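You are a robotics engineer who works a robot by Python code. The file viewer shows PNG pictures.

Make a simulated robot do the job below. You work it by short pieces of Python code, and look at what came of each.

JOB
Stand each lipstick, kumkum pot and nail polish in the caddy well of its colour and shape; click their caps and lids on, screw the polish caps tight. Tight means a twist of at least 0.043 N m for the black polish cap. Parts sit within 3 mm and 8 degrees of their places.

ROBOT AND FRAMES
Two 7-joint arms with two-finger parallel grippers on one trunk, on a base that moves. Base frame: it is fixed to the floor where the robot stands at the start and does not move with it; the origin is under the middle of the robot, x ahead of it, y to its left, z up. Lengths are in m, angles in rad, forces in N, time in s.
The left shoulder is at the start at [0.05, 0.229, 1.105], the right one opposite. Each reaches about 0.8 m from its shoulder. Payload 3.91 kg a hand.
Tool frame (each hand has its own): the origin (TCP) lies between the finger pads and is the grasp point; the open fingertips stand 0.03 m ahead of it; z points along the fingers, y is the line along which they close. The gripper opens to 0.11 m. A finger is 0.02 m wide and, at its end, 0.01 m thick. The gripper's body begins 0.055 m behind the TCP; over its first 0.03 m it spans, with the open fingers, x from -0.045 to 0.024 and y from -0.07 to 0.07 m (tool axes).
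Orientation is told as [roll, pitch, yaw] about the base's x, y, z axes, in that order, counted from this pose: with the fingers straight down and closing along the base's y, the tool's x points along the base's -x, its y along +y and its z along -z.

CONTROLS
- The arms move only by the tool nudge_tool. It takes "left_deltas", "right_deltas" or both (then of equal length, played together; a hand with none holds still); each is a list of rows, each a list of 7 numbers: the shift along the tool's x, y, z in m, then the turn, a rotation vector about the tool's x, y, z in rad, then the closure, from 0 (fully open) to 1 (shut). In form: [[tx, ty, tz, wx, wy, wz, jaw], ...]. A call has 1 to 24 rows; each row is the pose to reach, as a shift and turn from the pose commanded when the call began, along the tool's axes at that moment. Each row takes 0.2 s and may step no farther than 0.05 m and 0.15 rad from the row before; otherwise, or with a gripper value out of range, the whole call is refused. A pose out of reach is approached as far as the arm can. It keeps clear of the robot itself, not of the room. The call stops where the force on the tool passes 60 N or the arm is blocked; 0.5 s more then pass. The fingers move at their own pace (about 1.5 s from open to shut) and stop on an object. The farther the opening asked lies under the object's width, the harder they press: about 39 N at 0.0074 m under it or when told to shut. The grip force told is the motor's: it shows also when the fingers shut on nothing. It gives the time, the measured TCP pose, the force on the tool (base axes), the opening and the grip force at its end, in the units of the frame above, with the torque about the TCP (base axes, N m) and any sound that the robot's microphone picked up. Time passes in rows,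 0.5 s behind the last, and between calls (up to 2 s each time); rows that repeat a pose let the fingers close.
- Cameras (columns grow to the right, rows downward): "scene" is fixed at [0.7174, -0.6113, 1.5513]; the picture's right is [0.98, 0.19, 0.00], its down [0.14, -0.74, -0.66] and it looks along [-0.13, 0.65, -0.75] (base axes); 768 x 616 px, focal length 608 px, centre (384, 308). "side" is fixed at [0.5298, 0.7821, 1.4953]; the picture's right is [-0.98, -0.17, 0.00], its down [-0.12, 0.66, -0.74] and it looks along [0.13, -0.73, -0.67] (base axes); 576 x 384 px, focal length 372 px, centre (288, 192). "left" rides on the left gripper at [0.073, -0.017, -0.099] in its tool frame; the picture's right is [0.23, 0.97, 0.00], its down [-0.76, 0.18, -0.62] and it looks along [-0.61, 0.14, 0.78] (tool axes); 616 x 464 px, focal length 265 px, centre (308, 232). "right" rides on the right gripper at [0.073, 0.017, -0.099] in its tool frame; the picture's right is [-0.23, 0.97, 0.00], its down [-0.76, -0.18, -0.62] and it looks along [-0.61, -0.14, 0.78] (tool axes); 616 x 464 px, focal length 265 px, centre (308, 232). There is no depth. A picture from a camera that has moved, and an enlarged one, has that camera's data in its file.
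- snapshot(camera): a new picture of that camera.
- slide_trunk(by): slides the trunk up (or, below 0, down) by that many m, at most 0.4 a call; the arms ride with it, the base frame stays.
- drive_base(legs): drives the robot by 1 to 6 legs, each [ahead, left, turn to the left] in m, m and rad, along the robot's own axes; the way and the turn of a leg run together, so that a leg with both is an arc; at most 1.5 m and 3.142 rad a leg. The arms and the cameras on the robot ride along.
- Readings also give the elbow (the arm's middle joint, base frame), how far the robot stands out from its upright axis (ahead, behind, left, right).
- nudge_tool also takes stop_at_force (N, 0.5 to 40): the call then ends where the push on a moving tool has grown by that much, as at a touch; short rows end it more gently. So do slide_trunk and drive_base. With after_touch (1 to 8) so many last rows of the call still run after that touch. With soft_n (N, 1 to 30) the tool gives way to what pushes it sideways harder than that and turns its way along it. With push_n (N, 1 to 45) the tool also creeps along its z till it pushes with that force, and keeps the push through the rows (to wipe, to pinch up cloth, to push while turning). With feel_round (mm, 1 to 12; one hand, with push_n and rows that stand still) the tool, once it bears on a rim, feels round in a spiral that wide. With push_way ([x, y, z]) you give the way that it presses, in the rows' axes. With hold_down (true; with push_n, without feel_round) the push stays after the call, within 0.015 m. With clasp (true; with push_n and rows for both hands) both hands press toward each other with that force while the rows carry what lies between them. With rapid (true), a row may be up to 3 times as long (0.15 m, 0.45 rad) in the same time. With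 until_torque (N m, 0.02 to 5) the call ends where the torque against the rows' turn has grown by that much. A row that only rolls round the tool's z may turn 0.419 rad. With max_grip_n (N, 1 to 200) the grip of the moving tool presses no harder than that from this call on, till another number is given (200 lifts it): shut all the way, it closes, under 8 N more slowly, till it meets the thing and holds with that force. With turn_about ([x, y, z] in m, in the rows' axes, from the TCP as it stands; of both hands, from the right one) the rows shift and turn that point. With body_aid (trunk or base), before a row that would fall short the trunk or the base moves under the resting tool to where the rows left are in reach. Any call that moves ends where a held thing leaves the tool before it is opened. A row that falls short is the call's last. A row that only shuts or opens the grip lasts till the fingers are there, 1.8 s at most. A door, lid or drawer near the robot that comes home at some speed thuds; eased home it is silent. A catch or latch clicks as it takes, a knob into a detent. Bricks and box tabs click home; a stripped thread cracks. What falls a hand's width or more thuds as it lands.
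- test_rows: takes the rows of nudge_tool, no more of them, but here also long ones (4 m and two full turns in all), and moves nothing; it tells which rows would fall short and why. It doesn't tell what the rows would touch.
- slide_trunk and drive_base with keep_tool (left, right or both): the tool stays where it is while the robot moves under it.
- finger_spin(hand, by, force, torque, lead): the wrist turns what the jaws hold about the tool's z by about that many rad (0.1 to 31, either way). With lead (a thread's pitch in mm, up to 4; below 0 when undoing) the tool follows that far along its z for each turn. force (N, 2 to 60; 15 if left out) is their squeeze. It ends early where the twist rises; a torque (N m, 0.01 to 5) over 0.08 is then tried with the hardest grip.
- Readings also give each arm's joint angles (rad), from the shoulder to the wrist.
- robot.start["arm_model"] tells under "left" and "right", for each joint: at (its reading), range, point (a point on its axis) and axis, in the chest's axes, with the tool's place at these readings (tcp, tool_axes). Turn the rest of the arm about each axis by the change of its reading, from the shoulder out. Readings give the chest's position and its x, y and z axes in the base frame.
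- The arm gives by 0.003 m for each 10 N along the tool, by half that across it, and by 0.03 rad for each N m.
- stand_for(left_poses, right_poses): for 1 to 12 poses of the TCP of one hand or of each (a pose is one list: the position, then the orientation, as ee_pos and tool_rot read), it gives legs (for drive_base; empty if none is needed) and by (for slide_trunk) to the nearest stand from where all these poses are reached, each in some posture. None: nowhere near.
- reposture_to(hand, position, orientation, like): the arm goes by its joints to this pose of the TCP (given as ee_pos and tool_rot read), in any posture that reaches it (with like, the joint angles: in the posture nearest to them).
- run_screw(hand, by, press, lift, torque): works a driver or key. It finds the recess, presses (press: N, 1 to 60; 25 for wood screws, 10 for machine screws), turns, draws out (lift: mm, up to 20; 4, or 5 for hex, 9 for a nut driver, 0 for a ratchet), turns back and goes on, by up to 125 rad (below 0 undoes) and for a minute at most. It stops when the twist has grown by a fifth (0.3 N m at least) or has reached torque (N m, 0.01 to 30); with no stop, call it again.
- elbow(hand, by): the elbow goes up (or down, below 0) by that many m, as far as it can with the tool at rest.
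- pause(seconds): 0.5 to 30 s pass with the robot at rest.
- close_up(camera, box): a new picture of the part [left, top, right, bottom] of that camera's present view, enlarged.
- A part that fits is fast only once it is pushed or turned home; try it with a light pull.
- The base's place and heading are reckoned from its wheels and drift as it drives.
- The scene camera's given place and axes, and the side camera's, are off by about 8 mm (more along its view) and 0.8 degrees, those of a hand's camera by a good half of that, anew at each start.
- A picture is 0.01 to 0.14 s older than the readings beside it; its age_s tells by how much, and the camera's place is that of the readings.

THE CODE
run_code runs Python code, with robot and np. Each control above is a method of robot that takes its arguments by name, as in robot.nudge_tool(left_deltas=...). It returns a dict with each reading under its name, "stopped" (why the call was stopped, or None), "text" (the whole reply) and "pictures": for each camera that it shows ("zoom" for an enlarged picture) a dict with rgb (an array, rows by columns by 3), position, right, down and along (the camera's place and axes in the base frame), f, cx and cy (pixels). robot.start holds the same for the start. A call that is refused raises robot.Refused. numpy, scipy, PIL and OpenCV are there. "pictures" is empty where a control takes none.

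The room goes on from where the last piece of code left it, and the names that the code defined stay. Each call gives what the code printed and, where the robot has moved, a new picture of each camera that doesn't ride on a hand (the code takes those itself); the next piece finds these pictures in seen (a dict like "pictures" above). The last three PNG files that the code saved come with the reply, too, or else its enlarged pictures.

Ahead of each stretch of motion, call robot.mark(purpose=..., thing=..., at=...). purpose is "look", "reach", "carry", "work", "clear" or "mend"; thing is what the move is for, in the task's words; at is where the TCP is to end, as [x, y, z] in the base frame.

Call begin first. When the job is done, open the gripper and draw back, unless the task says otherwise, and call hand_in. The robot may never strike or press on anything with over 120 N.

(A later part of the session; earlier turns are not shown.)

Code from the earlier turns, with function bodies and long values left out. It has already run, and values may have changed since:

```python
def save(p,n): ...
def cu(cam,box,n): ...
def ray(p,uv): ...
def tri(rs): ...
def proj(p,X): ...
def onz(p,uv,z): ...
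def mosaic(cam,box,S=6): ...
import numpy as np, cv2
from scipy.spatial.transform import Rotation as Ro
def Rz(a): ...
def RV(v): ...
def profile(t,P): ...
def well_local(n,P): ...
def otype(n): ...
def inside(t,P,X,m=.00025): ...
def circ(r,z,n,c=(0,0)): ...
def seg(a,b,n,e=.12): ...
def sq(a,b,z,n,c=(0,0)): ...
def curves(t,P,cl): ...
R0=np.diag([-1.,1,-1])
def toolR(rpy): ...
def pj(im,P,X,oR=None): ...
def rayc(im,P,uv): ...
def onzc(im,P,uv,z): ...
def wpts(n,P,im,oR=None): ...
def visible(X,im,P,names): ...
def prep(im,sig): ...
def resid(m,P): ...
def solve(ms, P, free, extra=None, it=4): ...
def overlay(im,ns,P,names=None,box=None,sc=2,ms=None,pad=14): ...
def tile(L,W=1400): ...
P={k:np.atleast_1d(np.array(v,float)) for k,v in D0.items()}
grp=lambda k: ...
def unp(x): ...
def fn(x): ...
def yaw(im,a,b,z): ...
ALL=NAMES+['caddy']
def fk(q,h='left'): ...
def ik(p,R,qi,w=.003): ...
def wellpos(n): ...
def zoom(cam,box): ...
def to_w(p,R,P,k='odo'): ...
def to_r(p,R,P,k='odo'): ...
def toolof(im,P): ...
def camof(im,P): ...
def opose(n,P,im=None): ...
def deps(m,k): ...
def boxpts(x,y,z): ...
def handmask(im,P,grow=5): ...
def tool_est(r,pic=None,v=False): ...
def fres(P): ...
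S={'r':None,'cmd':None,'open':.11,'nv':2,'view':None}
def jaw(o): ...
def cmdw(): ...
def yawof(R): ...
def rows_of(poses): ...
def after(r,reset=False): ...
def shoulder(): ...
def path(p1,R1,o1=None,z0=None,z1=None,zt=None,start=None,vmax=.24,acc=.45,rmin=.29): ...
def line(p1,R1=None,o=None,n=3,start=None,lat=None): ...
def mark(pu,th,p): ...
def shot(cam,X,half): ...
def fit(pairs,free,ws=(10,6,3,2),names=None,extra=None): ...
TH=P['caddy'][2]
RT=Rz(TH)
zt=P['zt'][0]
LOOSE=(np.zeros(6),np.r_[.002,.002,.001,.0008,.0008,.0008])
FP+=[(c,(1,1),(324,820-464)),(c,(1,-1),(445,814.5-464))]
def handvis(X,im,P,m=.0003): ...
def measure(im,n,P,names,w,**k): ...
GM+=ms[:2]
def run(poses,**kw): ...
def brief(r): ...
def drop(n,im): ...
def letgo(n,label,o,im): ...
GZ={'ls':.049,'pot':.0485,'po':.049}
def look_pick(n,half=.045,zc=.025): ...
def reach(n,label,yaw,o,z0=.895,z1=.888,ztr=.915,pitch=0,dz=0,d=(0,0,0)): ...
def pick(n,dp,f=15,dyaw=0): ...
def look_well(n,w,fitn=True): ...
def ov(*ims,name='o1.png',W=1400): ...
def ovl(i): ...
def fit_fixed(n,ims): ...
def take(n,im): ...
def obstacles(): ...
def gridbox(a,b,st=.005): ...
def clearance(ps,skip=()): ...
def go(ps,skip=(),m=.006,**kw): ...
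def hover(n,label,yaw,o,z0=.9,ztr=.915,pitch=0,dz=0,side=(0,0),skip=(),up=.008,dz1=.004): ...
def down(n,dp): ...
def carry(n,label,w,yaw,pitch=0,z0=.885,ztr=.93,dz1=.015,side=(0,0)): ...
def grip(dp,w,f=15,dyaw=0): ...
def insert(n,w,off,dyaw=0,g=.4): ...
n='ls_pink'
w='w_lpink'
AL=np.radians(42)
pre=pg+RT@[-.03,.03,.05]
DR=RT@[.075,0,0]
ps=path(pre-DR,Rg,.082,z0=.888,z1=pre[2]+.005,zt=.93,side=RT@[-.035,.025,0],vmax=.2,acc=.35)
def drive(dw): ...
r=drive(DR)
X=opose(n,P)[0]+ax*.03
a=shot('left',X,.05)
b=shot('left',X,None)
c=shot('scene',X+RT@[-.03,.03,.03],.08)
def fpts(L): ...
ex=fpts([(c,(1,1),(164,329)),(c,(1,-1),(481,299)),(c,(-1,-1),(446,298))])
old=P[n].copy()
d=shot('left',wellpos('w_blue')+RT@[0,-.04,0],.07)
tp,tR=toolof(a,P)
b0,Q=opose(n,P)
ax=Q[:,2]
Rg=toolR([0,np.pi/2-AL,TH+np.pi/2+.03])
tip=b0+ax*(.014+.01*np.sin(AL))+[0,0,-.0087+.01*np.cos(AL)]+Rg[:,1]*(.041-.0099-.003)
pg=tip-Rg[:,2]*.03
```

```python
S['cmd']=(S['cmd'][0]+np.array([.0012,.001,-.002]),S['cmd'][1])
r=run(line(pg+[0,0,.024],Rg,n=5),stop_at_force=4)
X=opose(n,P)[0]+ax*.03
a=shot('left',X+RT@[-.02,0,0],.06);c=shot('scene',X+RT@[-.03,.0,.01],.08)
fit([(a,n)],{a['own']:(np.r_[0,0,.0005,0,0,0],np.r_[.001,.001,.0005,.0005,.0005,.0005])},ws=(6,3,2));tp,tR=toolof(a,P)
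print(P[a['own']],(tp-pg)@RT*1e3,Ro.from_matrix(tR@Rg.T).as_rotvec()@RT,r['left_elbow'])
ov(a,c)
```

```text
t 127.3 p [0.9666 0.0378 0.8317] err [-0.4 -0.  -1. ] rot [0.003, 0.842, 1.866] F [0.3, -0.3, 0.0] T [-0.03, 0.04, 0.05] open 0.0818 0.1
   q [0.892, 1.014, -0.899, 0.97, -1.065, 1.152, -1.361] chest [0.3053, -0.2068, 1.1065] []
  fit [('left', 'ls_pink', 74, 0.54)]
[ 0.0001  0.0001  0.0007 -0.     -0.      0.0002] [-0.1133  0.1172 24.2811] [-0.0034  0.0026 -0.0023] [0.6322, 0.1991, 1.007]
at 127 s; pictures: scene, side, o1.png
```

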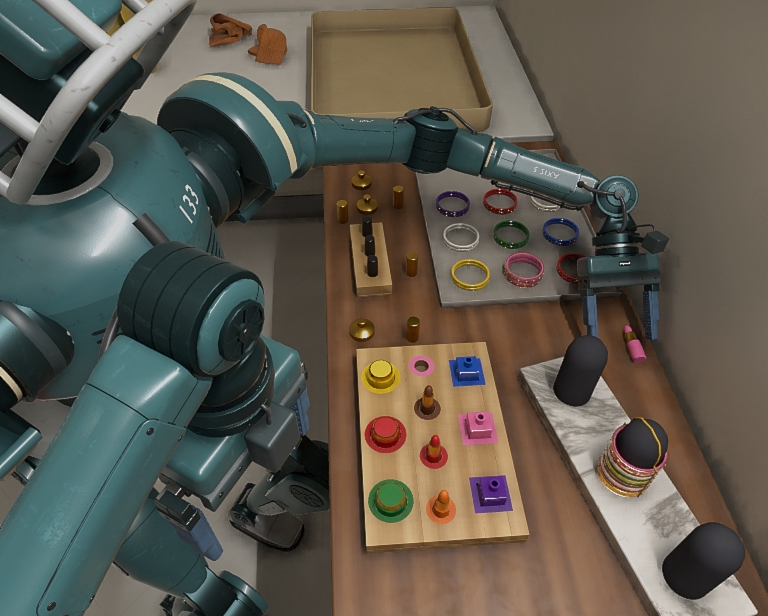

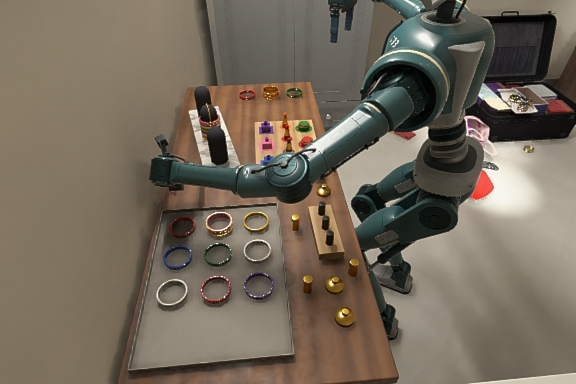

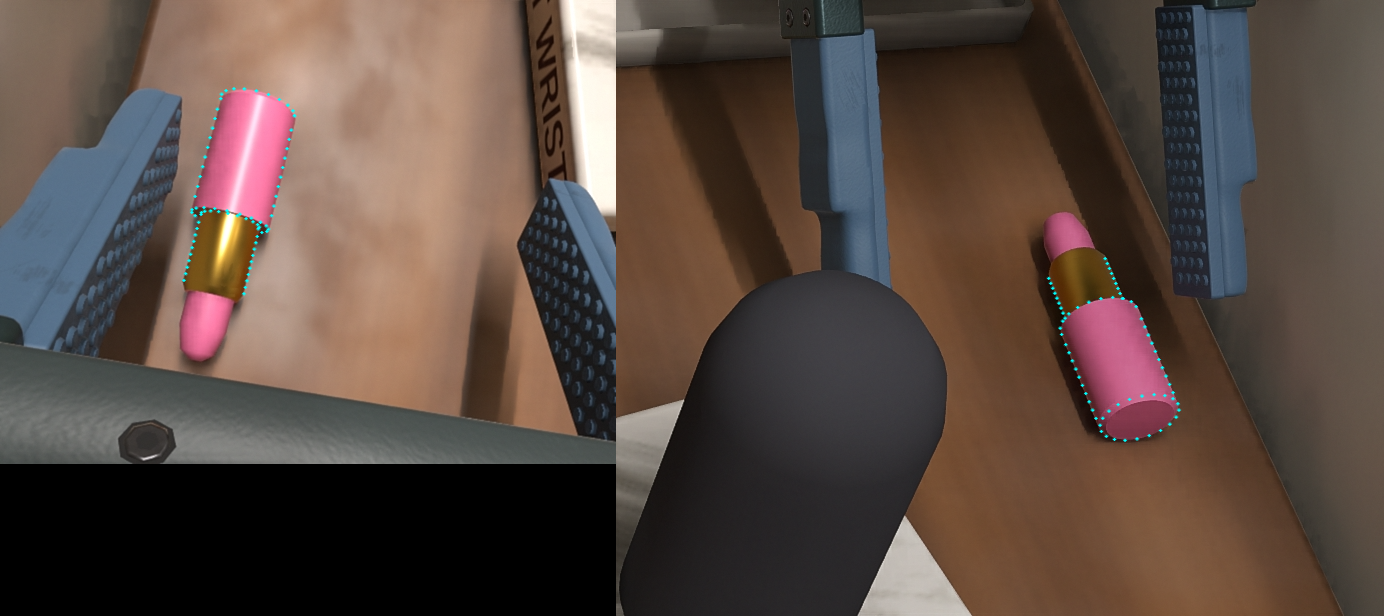

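```python
r=run(line(cmdw()[0]-[0,0,.0235],Rg,n=5),stop_at_force=4)
a=shot('left',X+RT@[-.02,0,0],.06);i0=ovl(a)
assert r['left_ee_pos'][2]<pg[2]+.003
p,R=cmdw()
r=run([(p,R,o) for o in np.arange(.078,.043,-.0042)],max_grip_n=7)
a=shot('left',X+RT@[-.02,0,0],.06);c=shot('scene',X+RT@[-.03,.0,.01],.08)
ov(i0,a,c)
```

```text
t 128.9 p [0.9684 0.0362 0.8085] err [ 1.4 -1.6 -0.7] rot [0.002, 0.842, 1.867] F [-0.2, -0.1, -0.6] T [0.01, 0.0, 0.02] open 0.0818 0.0
   q [0.867, 0.976, -0.897, 0.909, -1.058, 1.14, -1.419] chest [0.3053, -0.2067, 1.1065] []
t 131.6 p [0.9683 0.0362 0.8083] err [ 1.3 -1.6 -0.9] rot [0.002, 0.842, 1.867] F [0.4, 0.4, 0.0] T [-0.02, -0.01, 0.0] open 0.0458 0.0
   q [0.867, 0.976, -0.897, 0.909, -1.058, 1.14, -1.419] chest [0.3053, -0.2067, 1.1065] ['left_mean force: [0.0, 0.02, 0.02]', 'right_mean force: [-0.08, 0.06, -0.18]']
at 132 s; pictures: scene, side, o1.png
```

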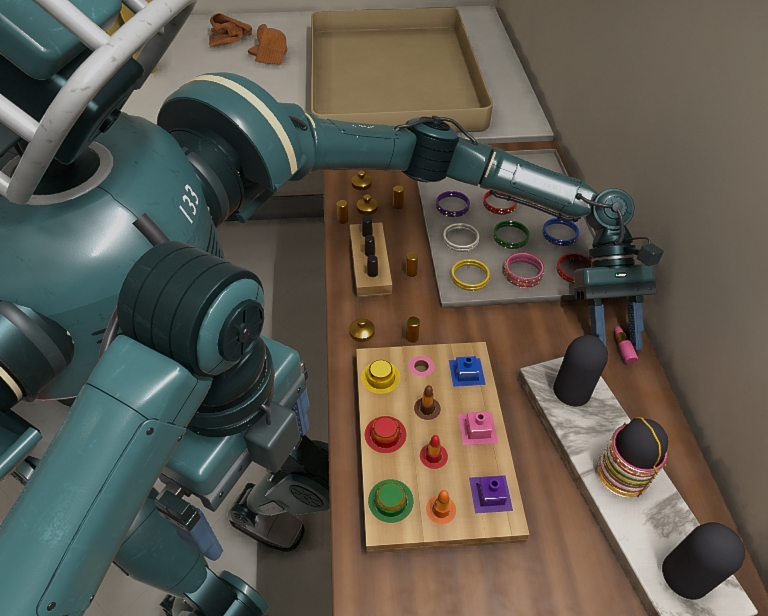

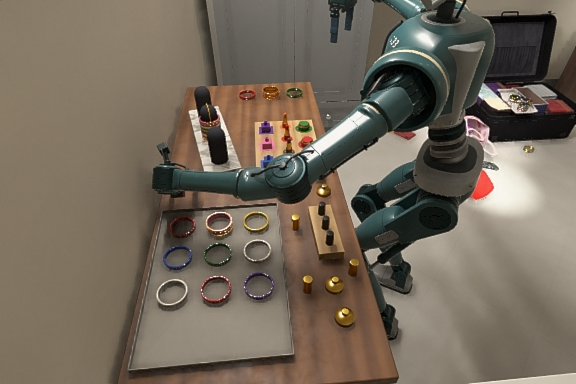

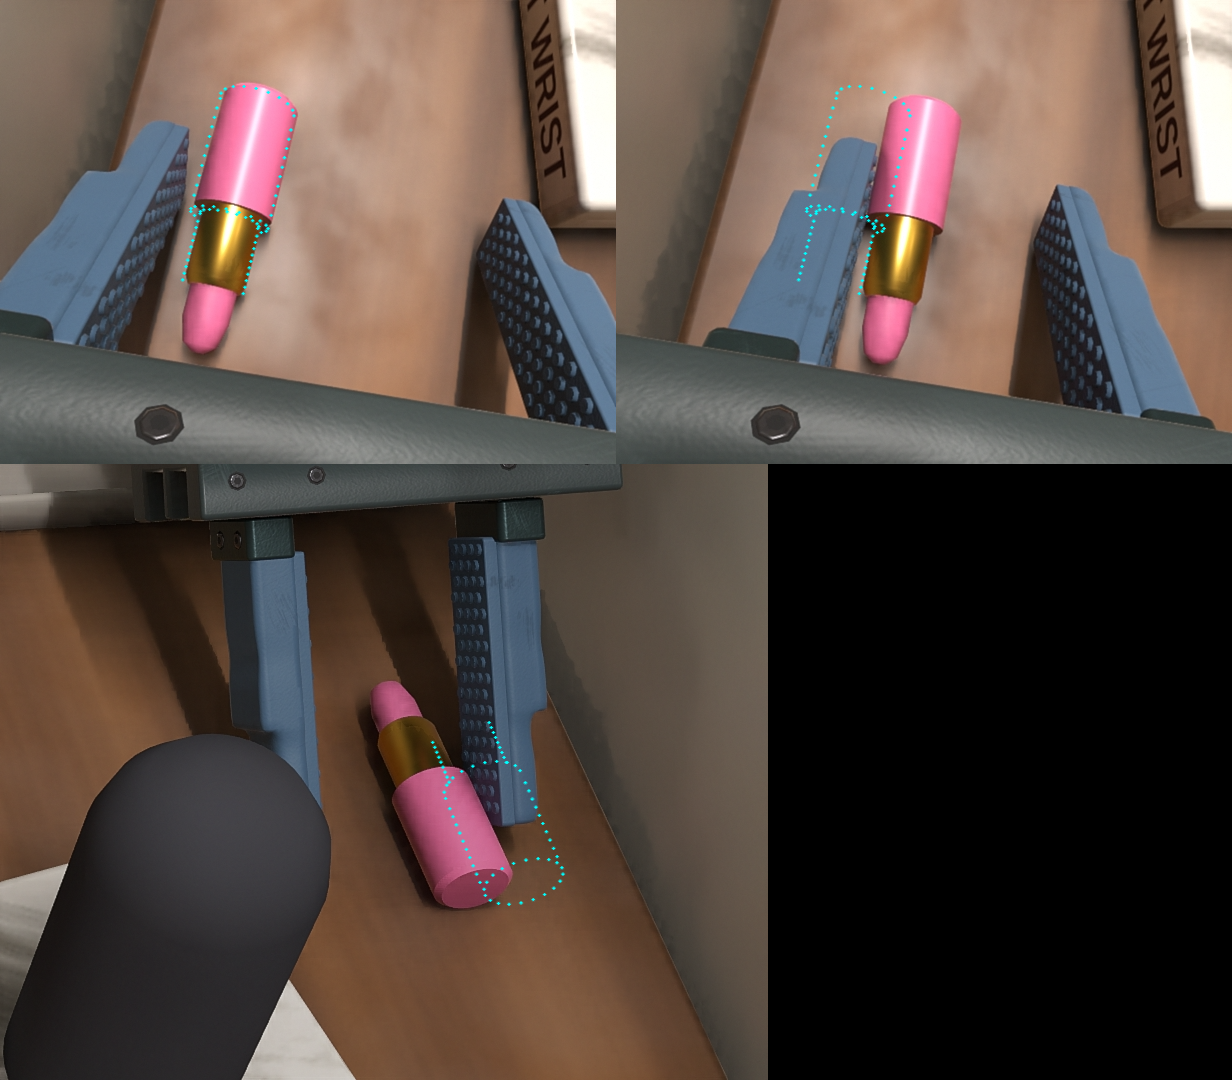

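```python
r=run([(p,R,o) for o in np.arange(.040,.021,-.0045)]+[(p,R,0.)],max_grip_n=20)
a=shot('left',X+RT@[-.028,0,0],.045);c=shot('scene',X+RT@[-.028,.0,.0],.05);c['mask']=None
rv=np.cross([0,0,1],RT@[-.03,1,0])*np.pi/2
P[n]=np.r_[b0+RT@[-.0265,0,0],rv[:2],0]
fit([(c,n)],{n:(P[n].copy(),np.r_[.003,.003,.0003,.02,.05,0])},ws=(8,4,2))
fit([(c,n),(a,n)],{n:(P[n].copy(),np.r_[.003,.003,.0003,.02,.05,0]),a['own']:(np.r_[0,0,.0005,0,0,0],np.r_[.001,.001,.0005,.0005,.0005,.0005])},ws=(8,4,2))
tp,tR=toolof(a,P);q,Q=opose(n,P);print(P[a['own']],(q-tp)@tR,Q[:,2]@tR,q@RT,Q[:,2]@RT)
ov(a,c)
```

```text
t 133.2 p [0.9683 0.0362 0.8082] err [ 1.3 -1.6 -1. ] rot [0.002, 0.842, 1.867] F [-0.1, -0.4, 1.3] T [0.02, -0.02, 0.01] open 0.0186 17.2
   q [0.867, 0.976, -0.897, 0.909, -1.058, 1.14, -1.419] chest [0.3053, -0.2067, 1.1065] ['left_mean force: [0.08, -0.21, -0.02]', 'right_mean force: [0.13, -0.12, 0.1]']
  fit [('scene', 'ls_pink', 55, 0.61)]
  fit [('scene', 'ls_pink', 55, 0.65), ('left', 'ls_pink', 31, 0.45)]
[ 0.0003  0.0005  0.      0.      0.     -0.0001] [ 0.0143 -0.0002  0.0427] [-0.6669 -0.0003 -0.7452] [ 0.9465 -0.2543  0.7902] [-0.0279  0.9996 -0.001 ]
at 133 s; pictures: scene, side, o1.png
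```

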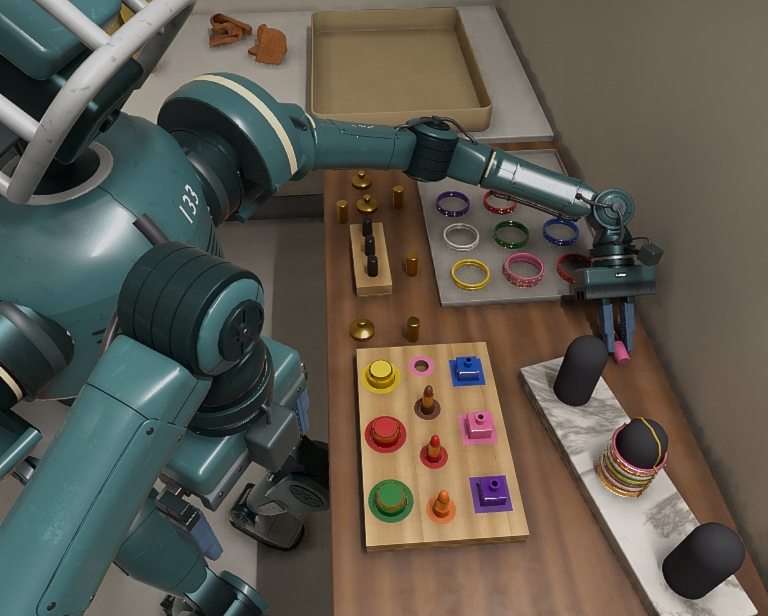

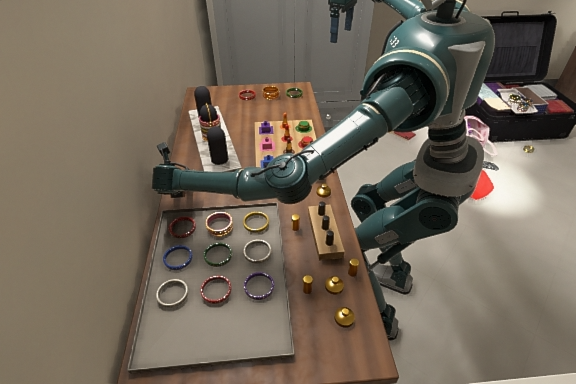

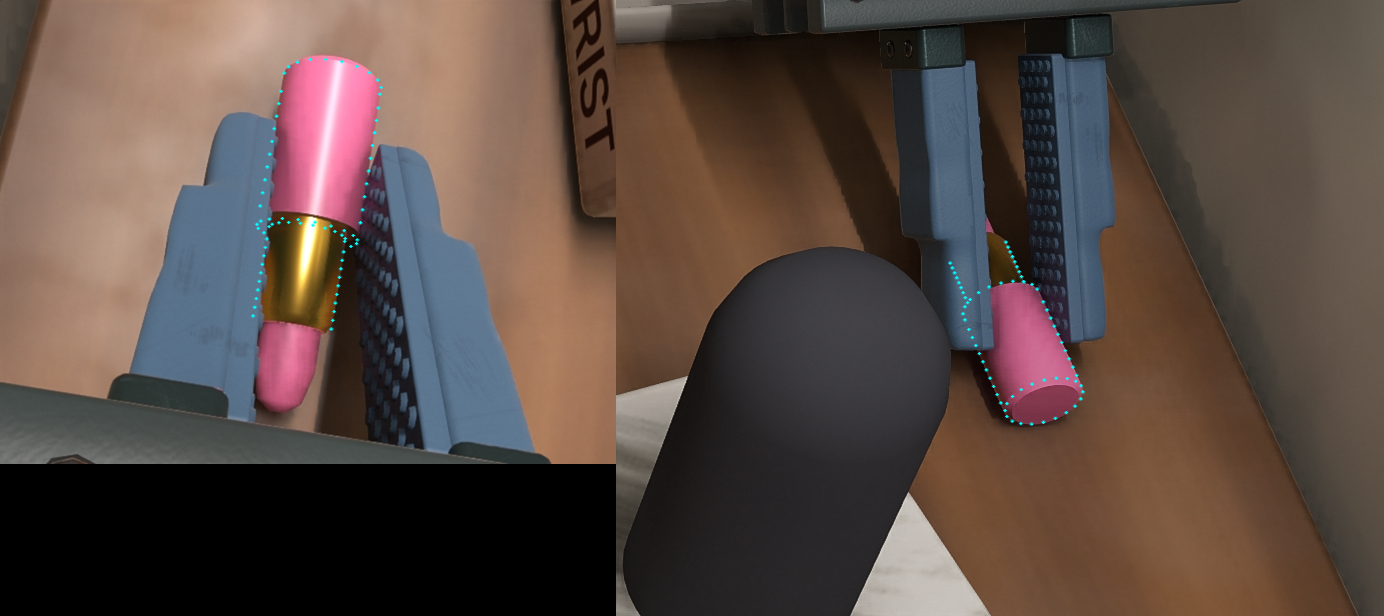

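```python
take(n,a);print(P[n+'@'])
W=wellpos(w);R1=toolR([0,-P[n+'@'][4],TH]);p1=W+[0,0,.008]-R1@R0@P[n+'@'][:3]
mark('carry','pink lipstick',p1-[0,0,.02])
p,R=cmdw()
r=run([(p+RT@[-.025*s*s,.035*s*s,.065*s],R,0.) for s in(.08,.3,.62,.88,1)]);assert not r['stopped']
r=drive(RT@[-.125,-.015,0])
X=opose(n+'@',P,{'tool':cmdw()})[0]+RT@[0,.03,0]
a=shot('left',X,.045);d=shot('left',wellpos('w_blue')+RT@[-.03,-.03,0],.1)
ov(a,d)
```

```text
[-0.0143  0.0001 -0.0427  0.      0.73    0.    ]
t 134.5 p [0.9348 0.0642 0.8738] err [ 1.  -1.1 -0.4] rot [0.002, 0.842, 1.866] F [0.5, -0.6, 0.1] T [0.04, 0.01, -0.01] open 0.0186 17.8
   q [0.827, 1.201, -0.855, 1.19, -1.002, 1.15, -1.29] chest [0.3053, -0.2067, 1.1065] []
[0.1852, -0.2532, -0.293] [0.4779, 0.1965, 1.033]
t 136.2 p [0.8157 0.02   0.8742] err [ 0.8 -1.  -0. ] rot [0.003, 0.842, 1.871] F [-1.0, 0.8, 0.3] T [-0.01, 0.0, 0.0] open 0.0186 17.5
   q [0.829, 1.199, -0.857, 1.187, -1.002, 1.15, -1.29] chest [0.1879, -0.2546, 1.1076] []
at 136 s; pictures: scene, side, o1.png
```

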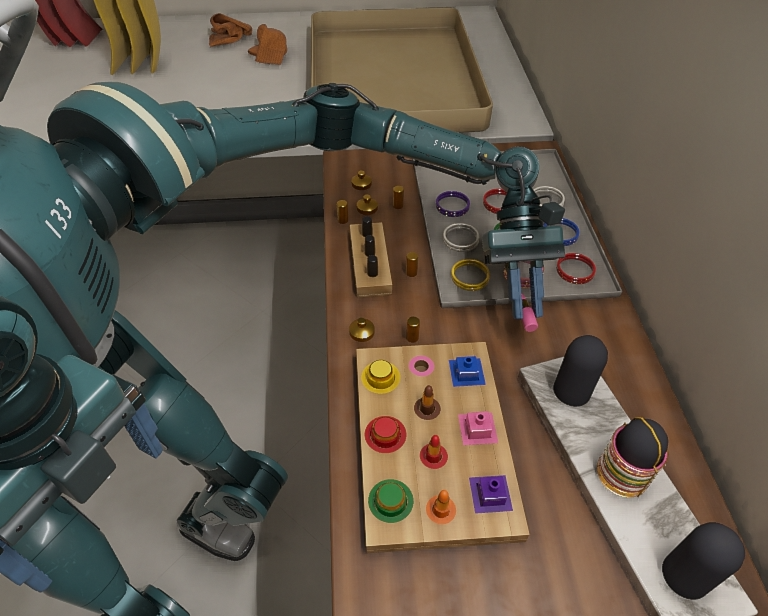

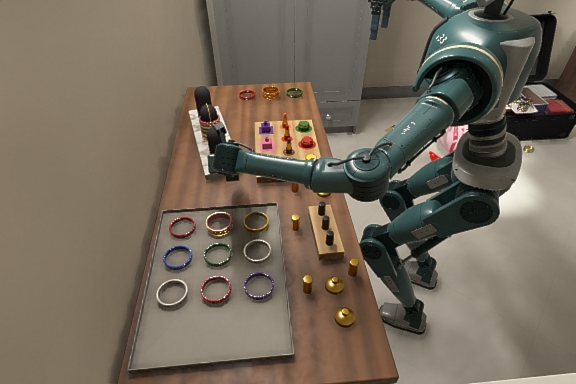

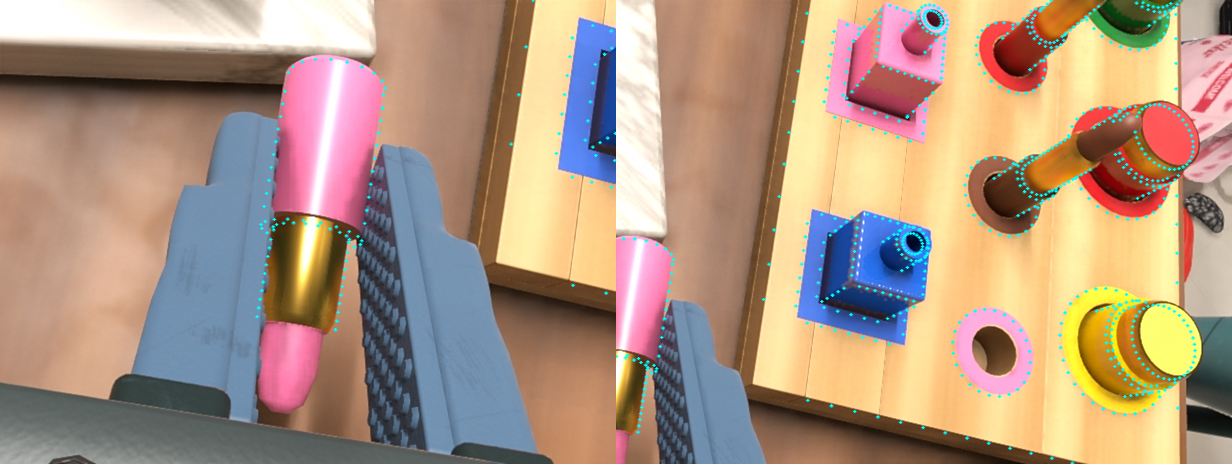

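```python
fit([(d,'caddy')],{'odo':(P['odo'].copy(),np.r_[.004,.004,0,0,0,.002]),a['own']:(np.zeros(6),np.r_[.0005,.0005,.001,.001,.001,.001])},ws=(8,4,2));print(P['odo']-P['odo1'],P[a['own']])
c=shot('scene',X,.04);e=shot('side',X,.04)
fit([(a,n+'@'),(c,n+'@')],{n+'@':(P[n+'@'].copy(),np.r_[.001,.0003,.001,.002,.02,0])},ws=(8,4,2));print(P[n+'@'])
i0=ovl(a);i1=ovl(c)
R1=toolR([0,-P[n+'@'][4],TH]);p1=W+[0,0,.010]-R1@R0@P[n+'@'][:3]
ps=path(p1,R1,z0=.876,z1=p1[2]+.02,zt=.915,vmax=.15,acc=.25)
print(clearance(ps),robot.test_rows(left_deltas=rows_of(ps))['text'])
ov(i0,i1,e)
```

```text
fit [('left', 'caddy', 213, 0.28)]
[-0.0007 -0.0005  0.      0.      0.     -0.0007] [ 0.      0.     -0.0007 -0.0003  0.0007 -0.    ]
  fit [('left', 'ls_pink@', 32, 0.35), ('scene', 'ls_pink@', 39, 0.61)]
[-0.0144 -0.0001 -0.0437  0.0012  0.7347  0.    ]
  clear 20 [('pot_yellow', 28.4), ('po_blue', 35.6), ('po_blue', 37.3), ('ls_brown', 38.7)] umax 0.853
0.028426789969641614 every row is in reach
at 136 s; pictures: scene, side, o1.png
```

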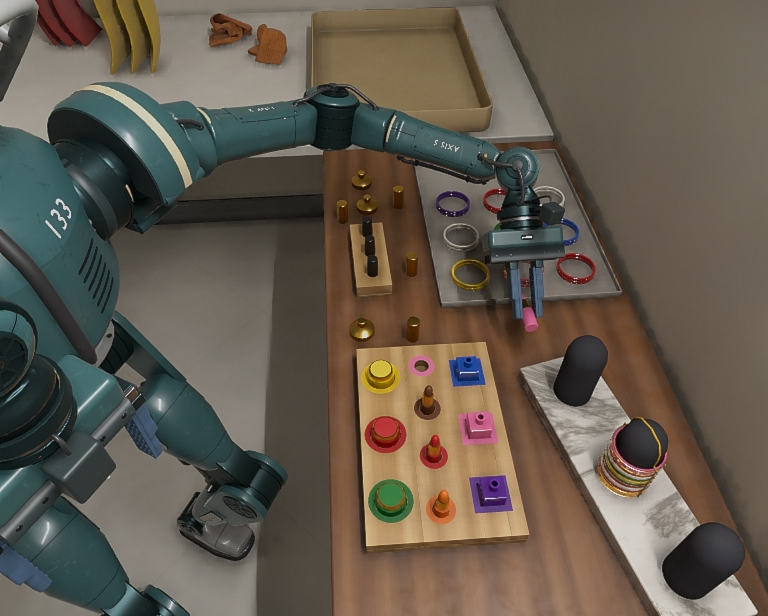

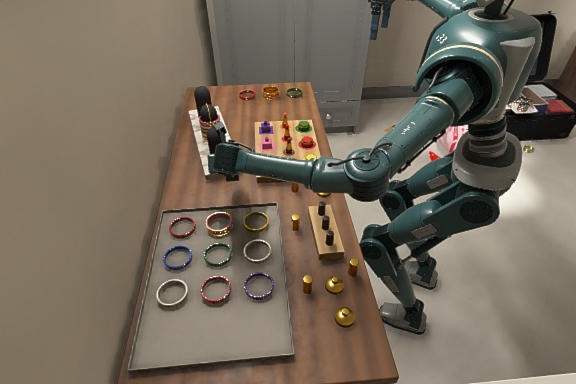

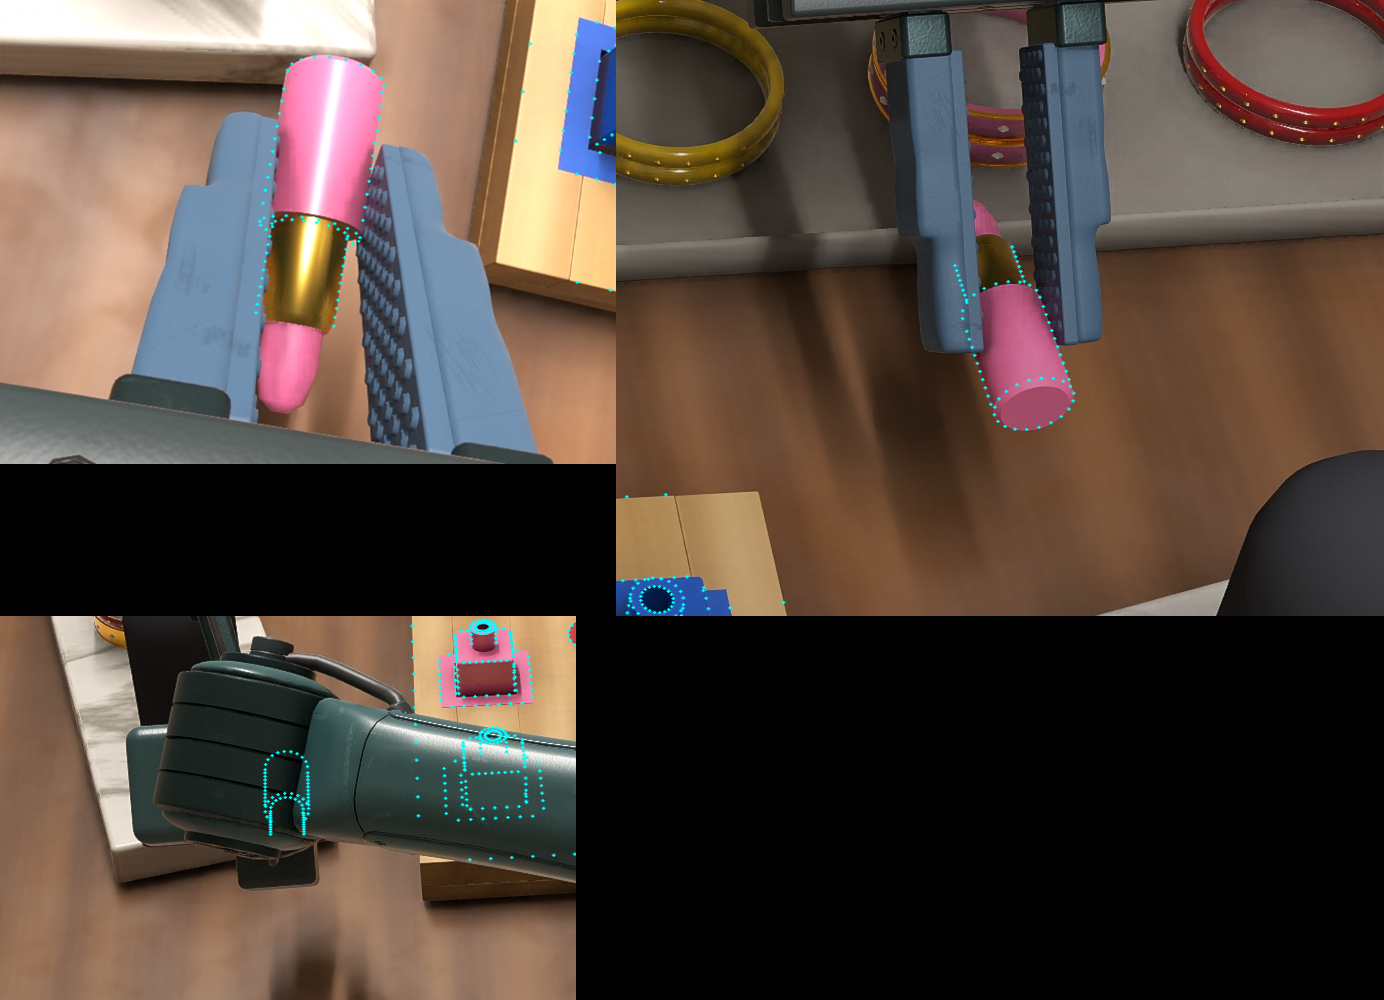

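```python
def simarm(ps):
    r=S['r'];q=np.array(r['left_joint angles']);C=np.array(r['chest axes']).T;c0=np.array(r['chest position']);out=[]
    for p,R,_ in ps:
        p,R=to_r(p,R,P);p=(p-c0)@C;R=C.T@R
        for _ in range(8):
            def f(q):
                a_,b_,_=fk(q);return np.r_[a_-p,Ro.from_matrix(b_@R.T).as_rotvec()]
            e=f(q);J=np.array([(f(q+1e-6*np.eye(7)[i])-e)/1e-6 for i in range(7)]).T;q=q-.5*np.linalg.pinv(J)@e
        out.append(np.r_[q,(C@fk(q)[2][3]+c0)@RT])
    return np.array(out)
sm=simarm(ps);print(sm[::3].round(2),sm[-1].round(2))
if sm[:,-1].min()>.98:
    r=go(ps)
    a,d,off=look_well(n,w,False)
    c=shot('scene',W+[0,0,.02],.04);e=shot('side',W+[0,0,.02],.04)
    ov(a,d,c,e)
```

```text
[[ 0.84  1.21 -0.86  1.2  -1.01  1.15 -1.28  0.51  0.06  1.03]
 [ 0.93  1.28 -0.89  1.44 -1.23  1.2  -1.25  0.51  0.08  1.06]
 [ 0.99  1.31 -0.94  1.7  -1.52  1.25 -1.25  0.51  0.08  1.07]
 [ 1.03  1.31 -0.99  1.95 -1.82  1.35 -1.26  0.51  0.08  1.07]
 [ 1.05  1.26 -1.07  2.17 -2.12  1.51 -1.3   0.52  0.07  1.06]
 [ 1.03  1.16 -1.22  2.36 -2.48  1.68 -1.39  0.53  0.05  1.04]
 [ 0.96  1.12 -1.33  2.36 -2.7   1.68 -1.39  0.53  0.04  1.02]] [ 0.95  1.11 -1.34  2.35 -2.71  1.67 -1.39  0.53  0.04  1.02]
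  clear 20 [('pot_yellow', 28.4), ('po_blue', 35.6), ('po_blue', 37.3), ('ls_brown', 38.7)] umax 0.853
t 140.6 p [ 0.6586 -0.0867  0.8597] err [-0.1  1.6  0.8] rot [-0.004, -0.73, 0.265] F [-0.4, 0.3, 0.3] T [0.0, 0.04, 0.04] open 0.0186 17.6
   q [0.932, 1.122, -1.311, 2.36, -2.705, 1.665, -1.403] chest [0.1875, -0.2547, 1.1076] []
   elbow [0.4967, 0.1743, 1.0243]
  fit [('left', 'caddy', 49, 0.28), ('left', 'caddy', 96, 0.25)]
  obj-well [-1.0158  0.1585 10.7166] axis [0.0043 0.0028 1.    ] yaw -0.004078011549621341 own [-0.5782 -0.5503 -0.2442] held [-0.0144 -0.0001 -0.0437  0.0012  0.7347  0.    ]
at 141 s; pictures: scene, side, o1.png
```

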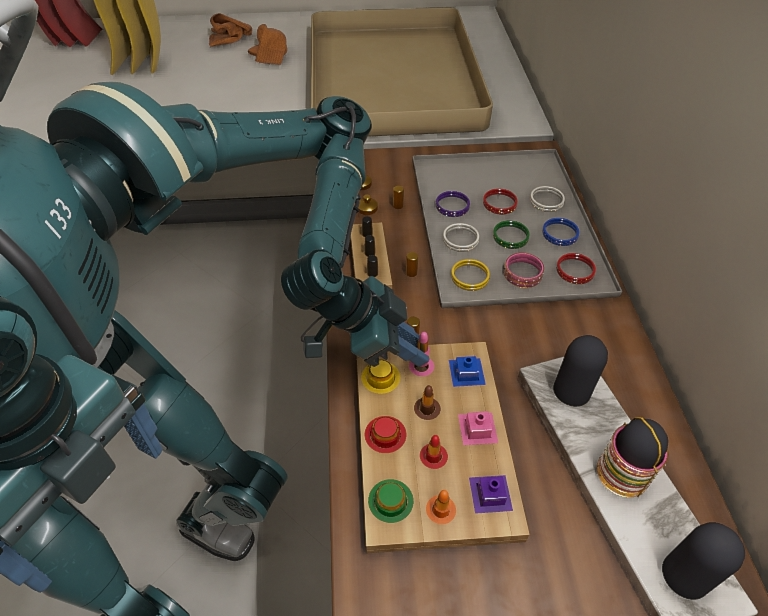

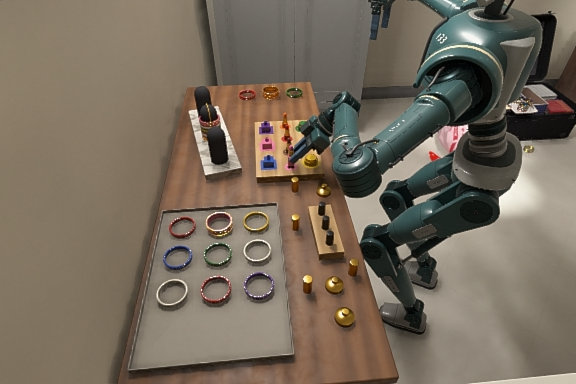

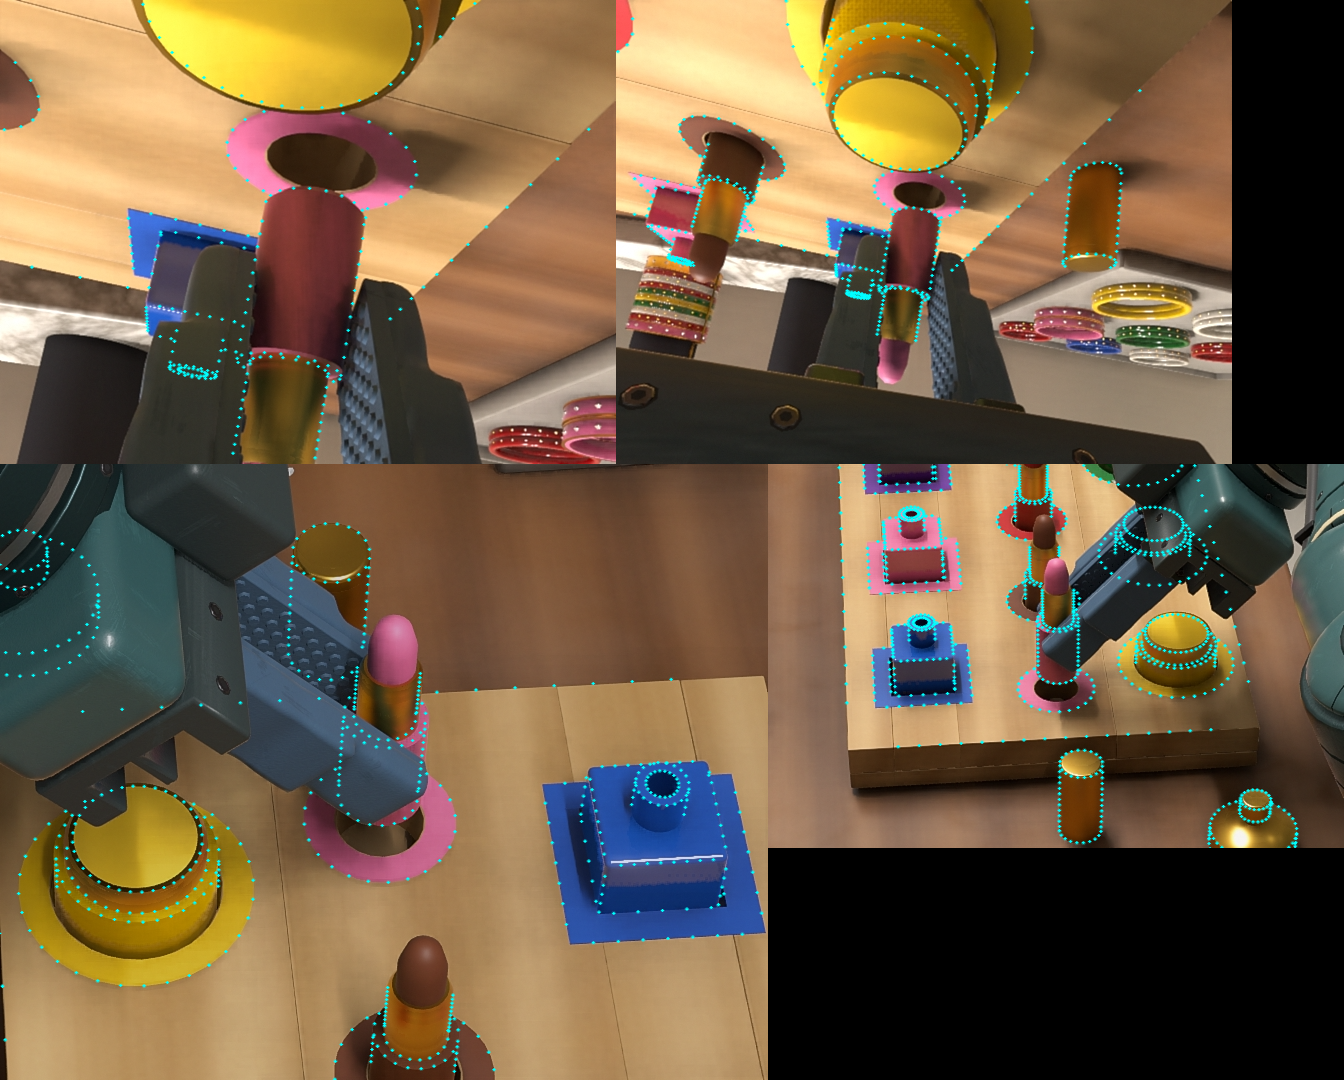

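```python
nn=n+'@'
fit([(a,'caddy'),(d,'caddy'),(a,nn),(c,nn),(e,nn)],{a['own']:LOOSE,nn:(P[nn].copy(),np.r_[.001,.0003,.001,.002,.02,0])},ws=(4,2))
q,Q=opose(nn,P,a);off=q-W;tp,tR=toolof(a,P);low=(tp+tR@[.01,0,.03])[2]-q[2];print(off*1e3,Q[:,2],'finger corner above base',low)
p,R=cmdw();qq=p-np.r_[off[:2]*.5,0];D=off[2]+low-.0012
r=run([(qq-[0,0,z],R,0.) for z in np.linspace(.003,D,6)],stop_at_force=5)
a,d,off=look_well(n,w,False);e=shot('side',W+[0,0,.02],.04)
ov(a,e)
```

```text
fit [('left', 'caddy', 48, 0.32), ('left', 'caddy', 96, 0.26), ('left', 'ls_pink@', 50, 0.43), ('scene', 'ls_pink@', 41, 0.47), ('side', 'ls_pink@', 49, 0.43)]
[-0.1548  0.4406 10.487 ] [-0.0033  0.0009  1.    ] finger corner above base 0.013278026484838334
t 142.2 p [ 0.659  -0.0884  0.8353] err [ 0.2  0.1 -1.1] rot [-0.004, -0.732, 0.265] F [0.7, 0.7, 0.6] T [0.04, -0.01, -0.01] open 0.0186 17.1
   q [0.888, 1.103, -1.346, 2.318, -2.773, 1.627, -1.379] chest [0.1874, -0.2547, 1.1077] []
  fit [('left', 'caddy', 28, 0.2), ('left', 'caddy', 80, 0.17)]
  obj-well [  0.6784  -0.8051 -12.839 ] axis [-0.0044 -0.      1.    ] yaw -0.003527155707876206 own [ 0.3679 -1.1268  0.6304] held [-0.0139 -0.0001 -0.0443  0.0012  0.727   0.    ]
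at 142 s; pictures: scene, side, o1.png
```

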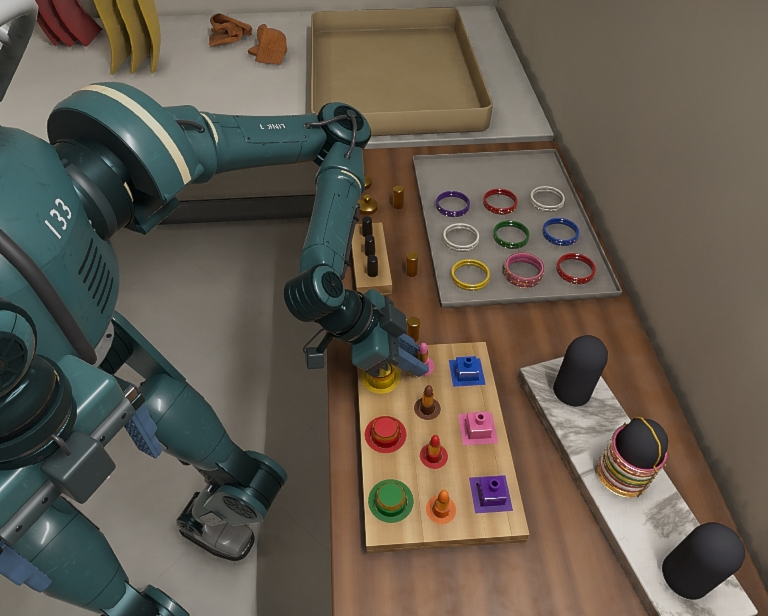

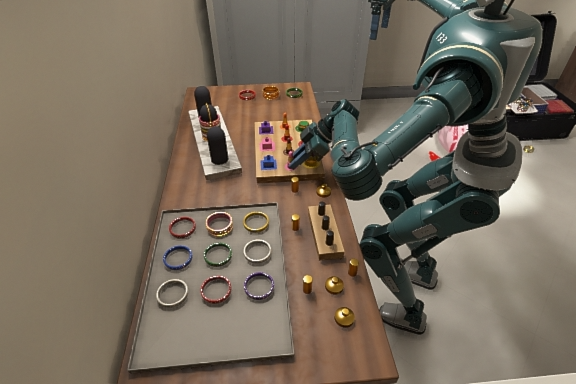

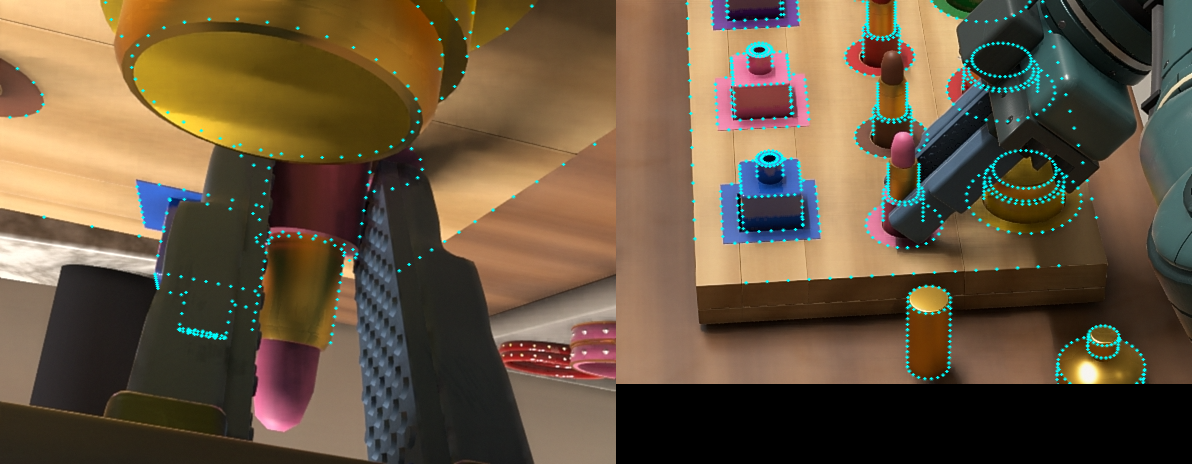

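```python
letgo(n,'pink lipstick',.036,a);P[n][2]=W[2]-.015
GZ.update(cap=.045,lid=.0485,bk=.043)
n='capD'
a,dp=hover(n,'lipstick cap',TH,.036,z0=.895,ztr=.905,dz1=.02,skip=('ls_pink',));print(dp)
SEAT={'ls_red':'w_lred','ls_orange':'w_lorange','ls_brown':'w_lbrown','ls_pink':'w_lpink','pot_red':'w_red','pot_green':'w_green','pot_yellow':'w_yellow','po_blue':'w_blue','po_pink':'w_pink','po_purple':'w_purple'}
L=[]
for k,wn in SEAT.items():
    Wk=wellpos(wn);c=shot('scene',Wk+[0,0,.02],.03);e=shot('side',Wk+[0,0,.02],.03)
    fit([(c,k),(e,k)],{k:(np.r_[Wk-[0,0,.015],0,0,TH],np.r_[.002,.002,.002,.004,.004,.05 if k.startswith('po_') else 0])},ws=(6,4,2))
    print(k,(P[k][:3]-Wk)*1e3,P[k][3:]-[0,0,TH]);L+=[overlay(c,[k],P,ALL,sc=1.3,pad=40),overlay(e,[k],P,ALL,sc=2.5,pad=25)]
save(tile(L,1500),'o2.png');ov(a)
```

```text
t 142.7 p [ 0.6589 -0.0886  0.8354] err [ 0.1 -0.1 -1. ] rot [-0.004, -0.732, 0.265] F [0.3, -0.1, 0.7] T [0.04, -0.03, -0.01] open 0.036 0.1
   q [0.89, 1.101, -1.346, 2.32, -2.773, 1.628, -1.379] chest [0.1874, -0.2547, 1.1076] ['left_mean force: [0.11, 0.04, 0.91]', 'right_mean force: [0.24, -0.26, 0.19]']
  clear 11 [('capD', 11.2), ('pot_yellow', 14.9), ('ls_brown', 30.5), ('ls_brown', 31.2)] umax 0.673
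t 145.2 p [ 0.6525 -0.013   0.8607] err [ 0.1 -1.2  0.7] rot [-0.004, 0.001, 0.264] F [0.1, -0.1, 0.5] T [0.03, -0.01, 0.03] open 0.036 0.0
   q [0.984, 1.34, -1.101, 2.014, -1.728, 1.527, -1.943] chest [0.1876, -0.2547, 1.1076] []
   elbow [0.4592, 0.2129, 1.066]
  fit [('left', 'capD', 50, 0.36)]
  tool-obj [ 0.4216 -2.2213 81.2364] own [ 0.5889 -0.4517  0.1117]
[-0.0004  0.0022 -0.0362]
  fit [('scene', 'ls_red', 59, 0.42), ('side', 'ls_red', 0, None)]
ls_red [ -0.7069  -2.1917 -12.8486] [ 0.0008 -0.0017  0.    ]
  fit [('scene', 'ls_orange', 56, 0.4), ('side', 'ls_orange', 0, None)]
ls_orange [  0.242   -1.6919 -13.6691] [0.0003 0.0004 0.    ]
  fit [('scene', 'ls_brown', 58, 0.35), ('side', 'ls_brown', 0, None)]
ls_brown [ -0.6284  -0.41   -13.1013] [ 0.0004 -0.0001  0.    ]
  fit [('scene', 'ls_pink', 58, 0.26), ('side', 'ls_pink', 2, 0.75)]
ls_pink [  0.5812  -1.1423 -14.5609] [0.0004 0.0007 0.    ]
  fit [('scene', 'pot_red', 92, 0.56), ('side', 'pot_red', 0, None)]
pot_red [  0.3453  -1.2505 -14.1466] [-0.0008 -0.0005  0.    ]
  fit [('scene', 'pot_green', 94, 0.74), ('side', 'pot_green', 0, None)]
pot_green [ -0.0191  -1.182  -15.3962] [ 0.0005 -0.0013  0.    ]
  fit [('scene', 'pot_yellow', 90, 0.43), ('side', 'pot_yellow', 50, 0.42)]
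pot_yellow [ -0.0673   0.6259 -14.6907] [ 0.0001 -0.0002  0.    ]
  fit [('scene', 'po_blue', 93, 0.42), ('side', 'po_blue', 91, 0.46)]
po_blue [ -0.7532  -1.0506 -15.0231] [-0.0001 -0.0009 -0.0107]
  fit [('scene', 'po_pink', 93, 0.44), ('side', 'po_pink', 92, 0.41)]
po_pink [  0.1565  -0.6085 -14.9957] [ 0.0001 -0.0001 -0.0105]
  fit [('scene', 'po_purple', 95, 0.5), ('side', 'po_purple', 89, 0.33)]
po_purple [  0.8468  -0.7401 -15.1117] [-0.001   0.0015 -0.0095]
at 145 s; pictures: scene, side, o2.png, o1.png
```

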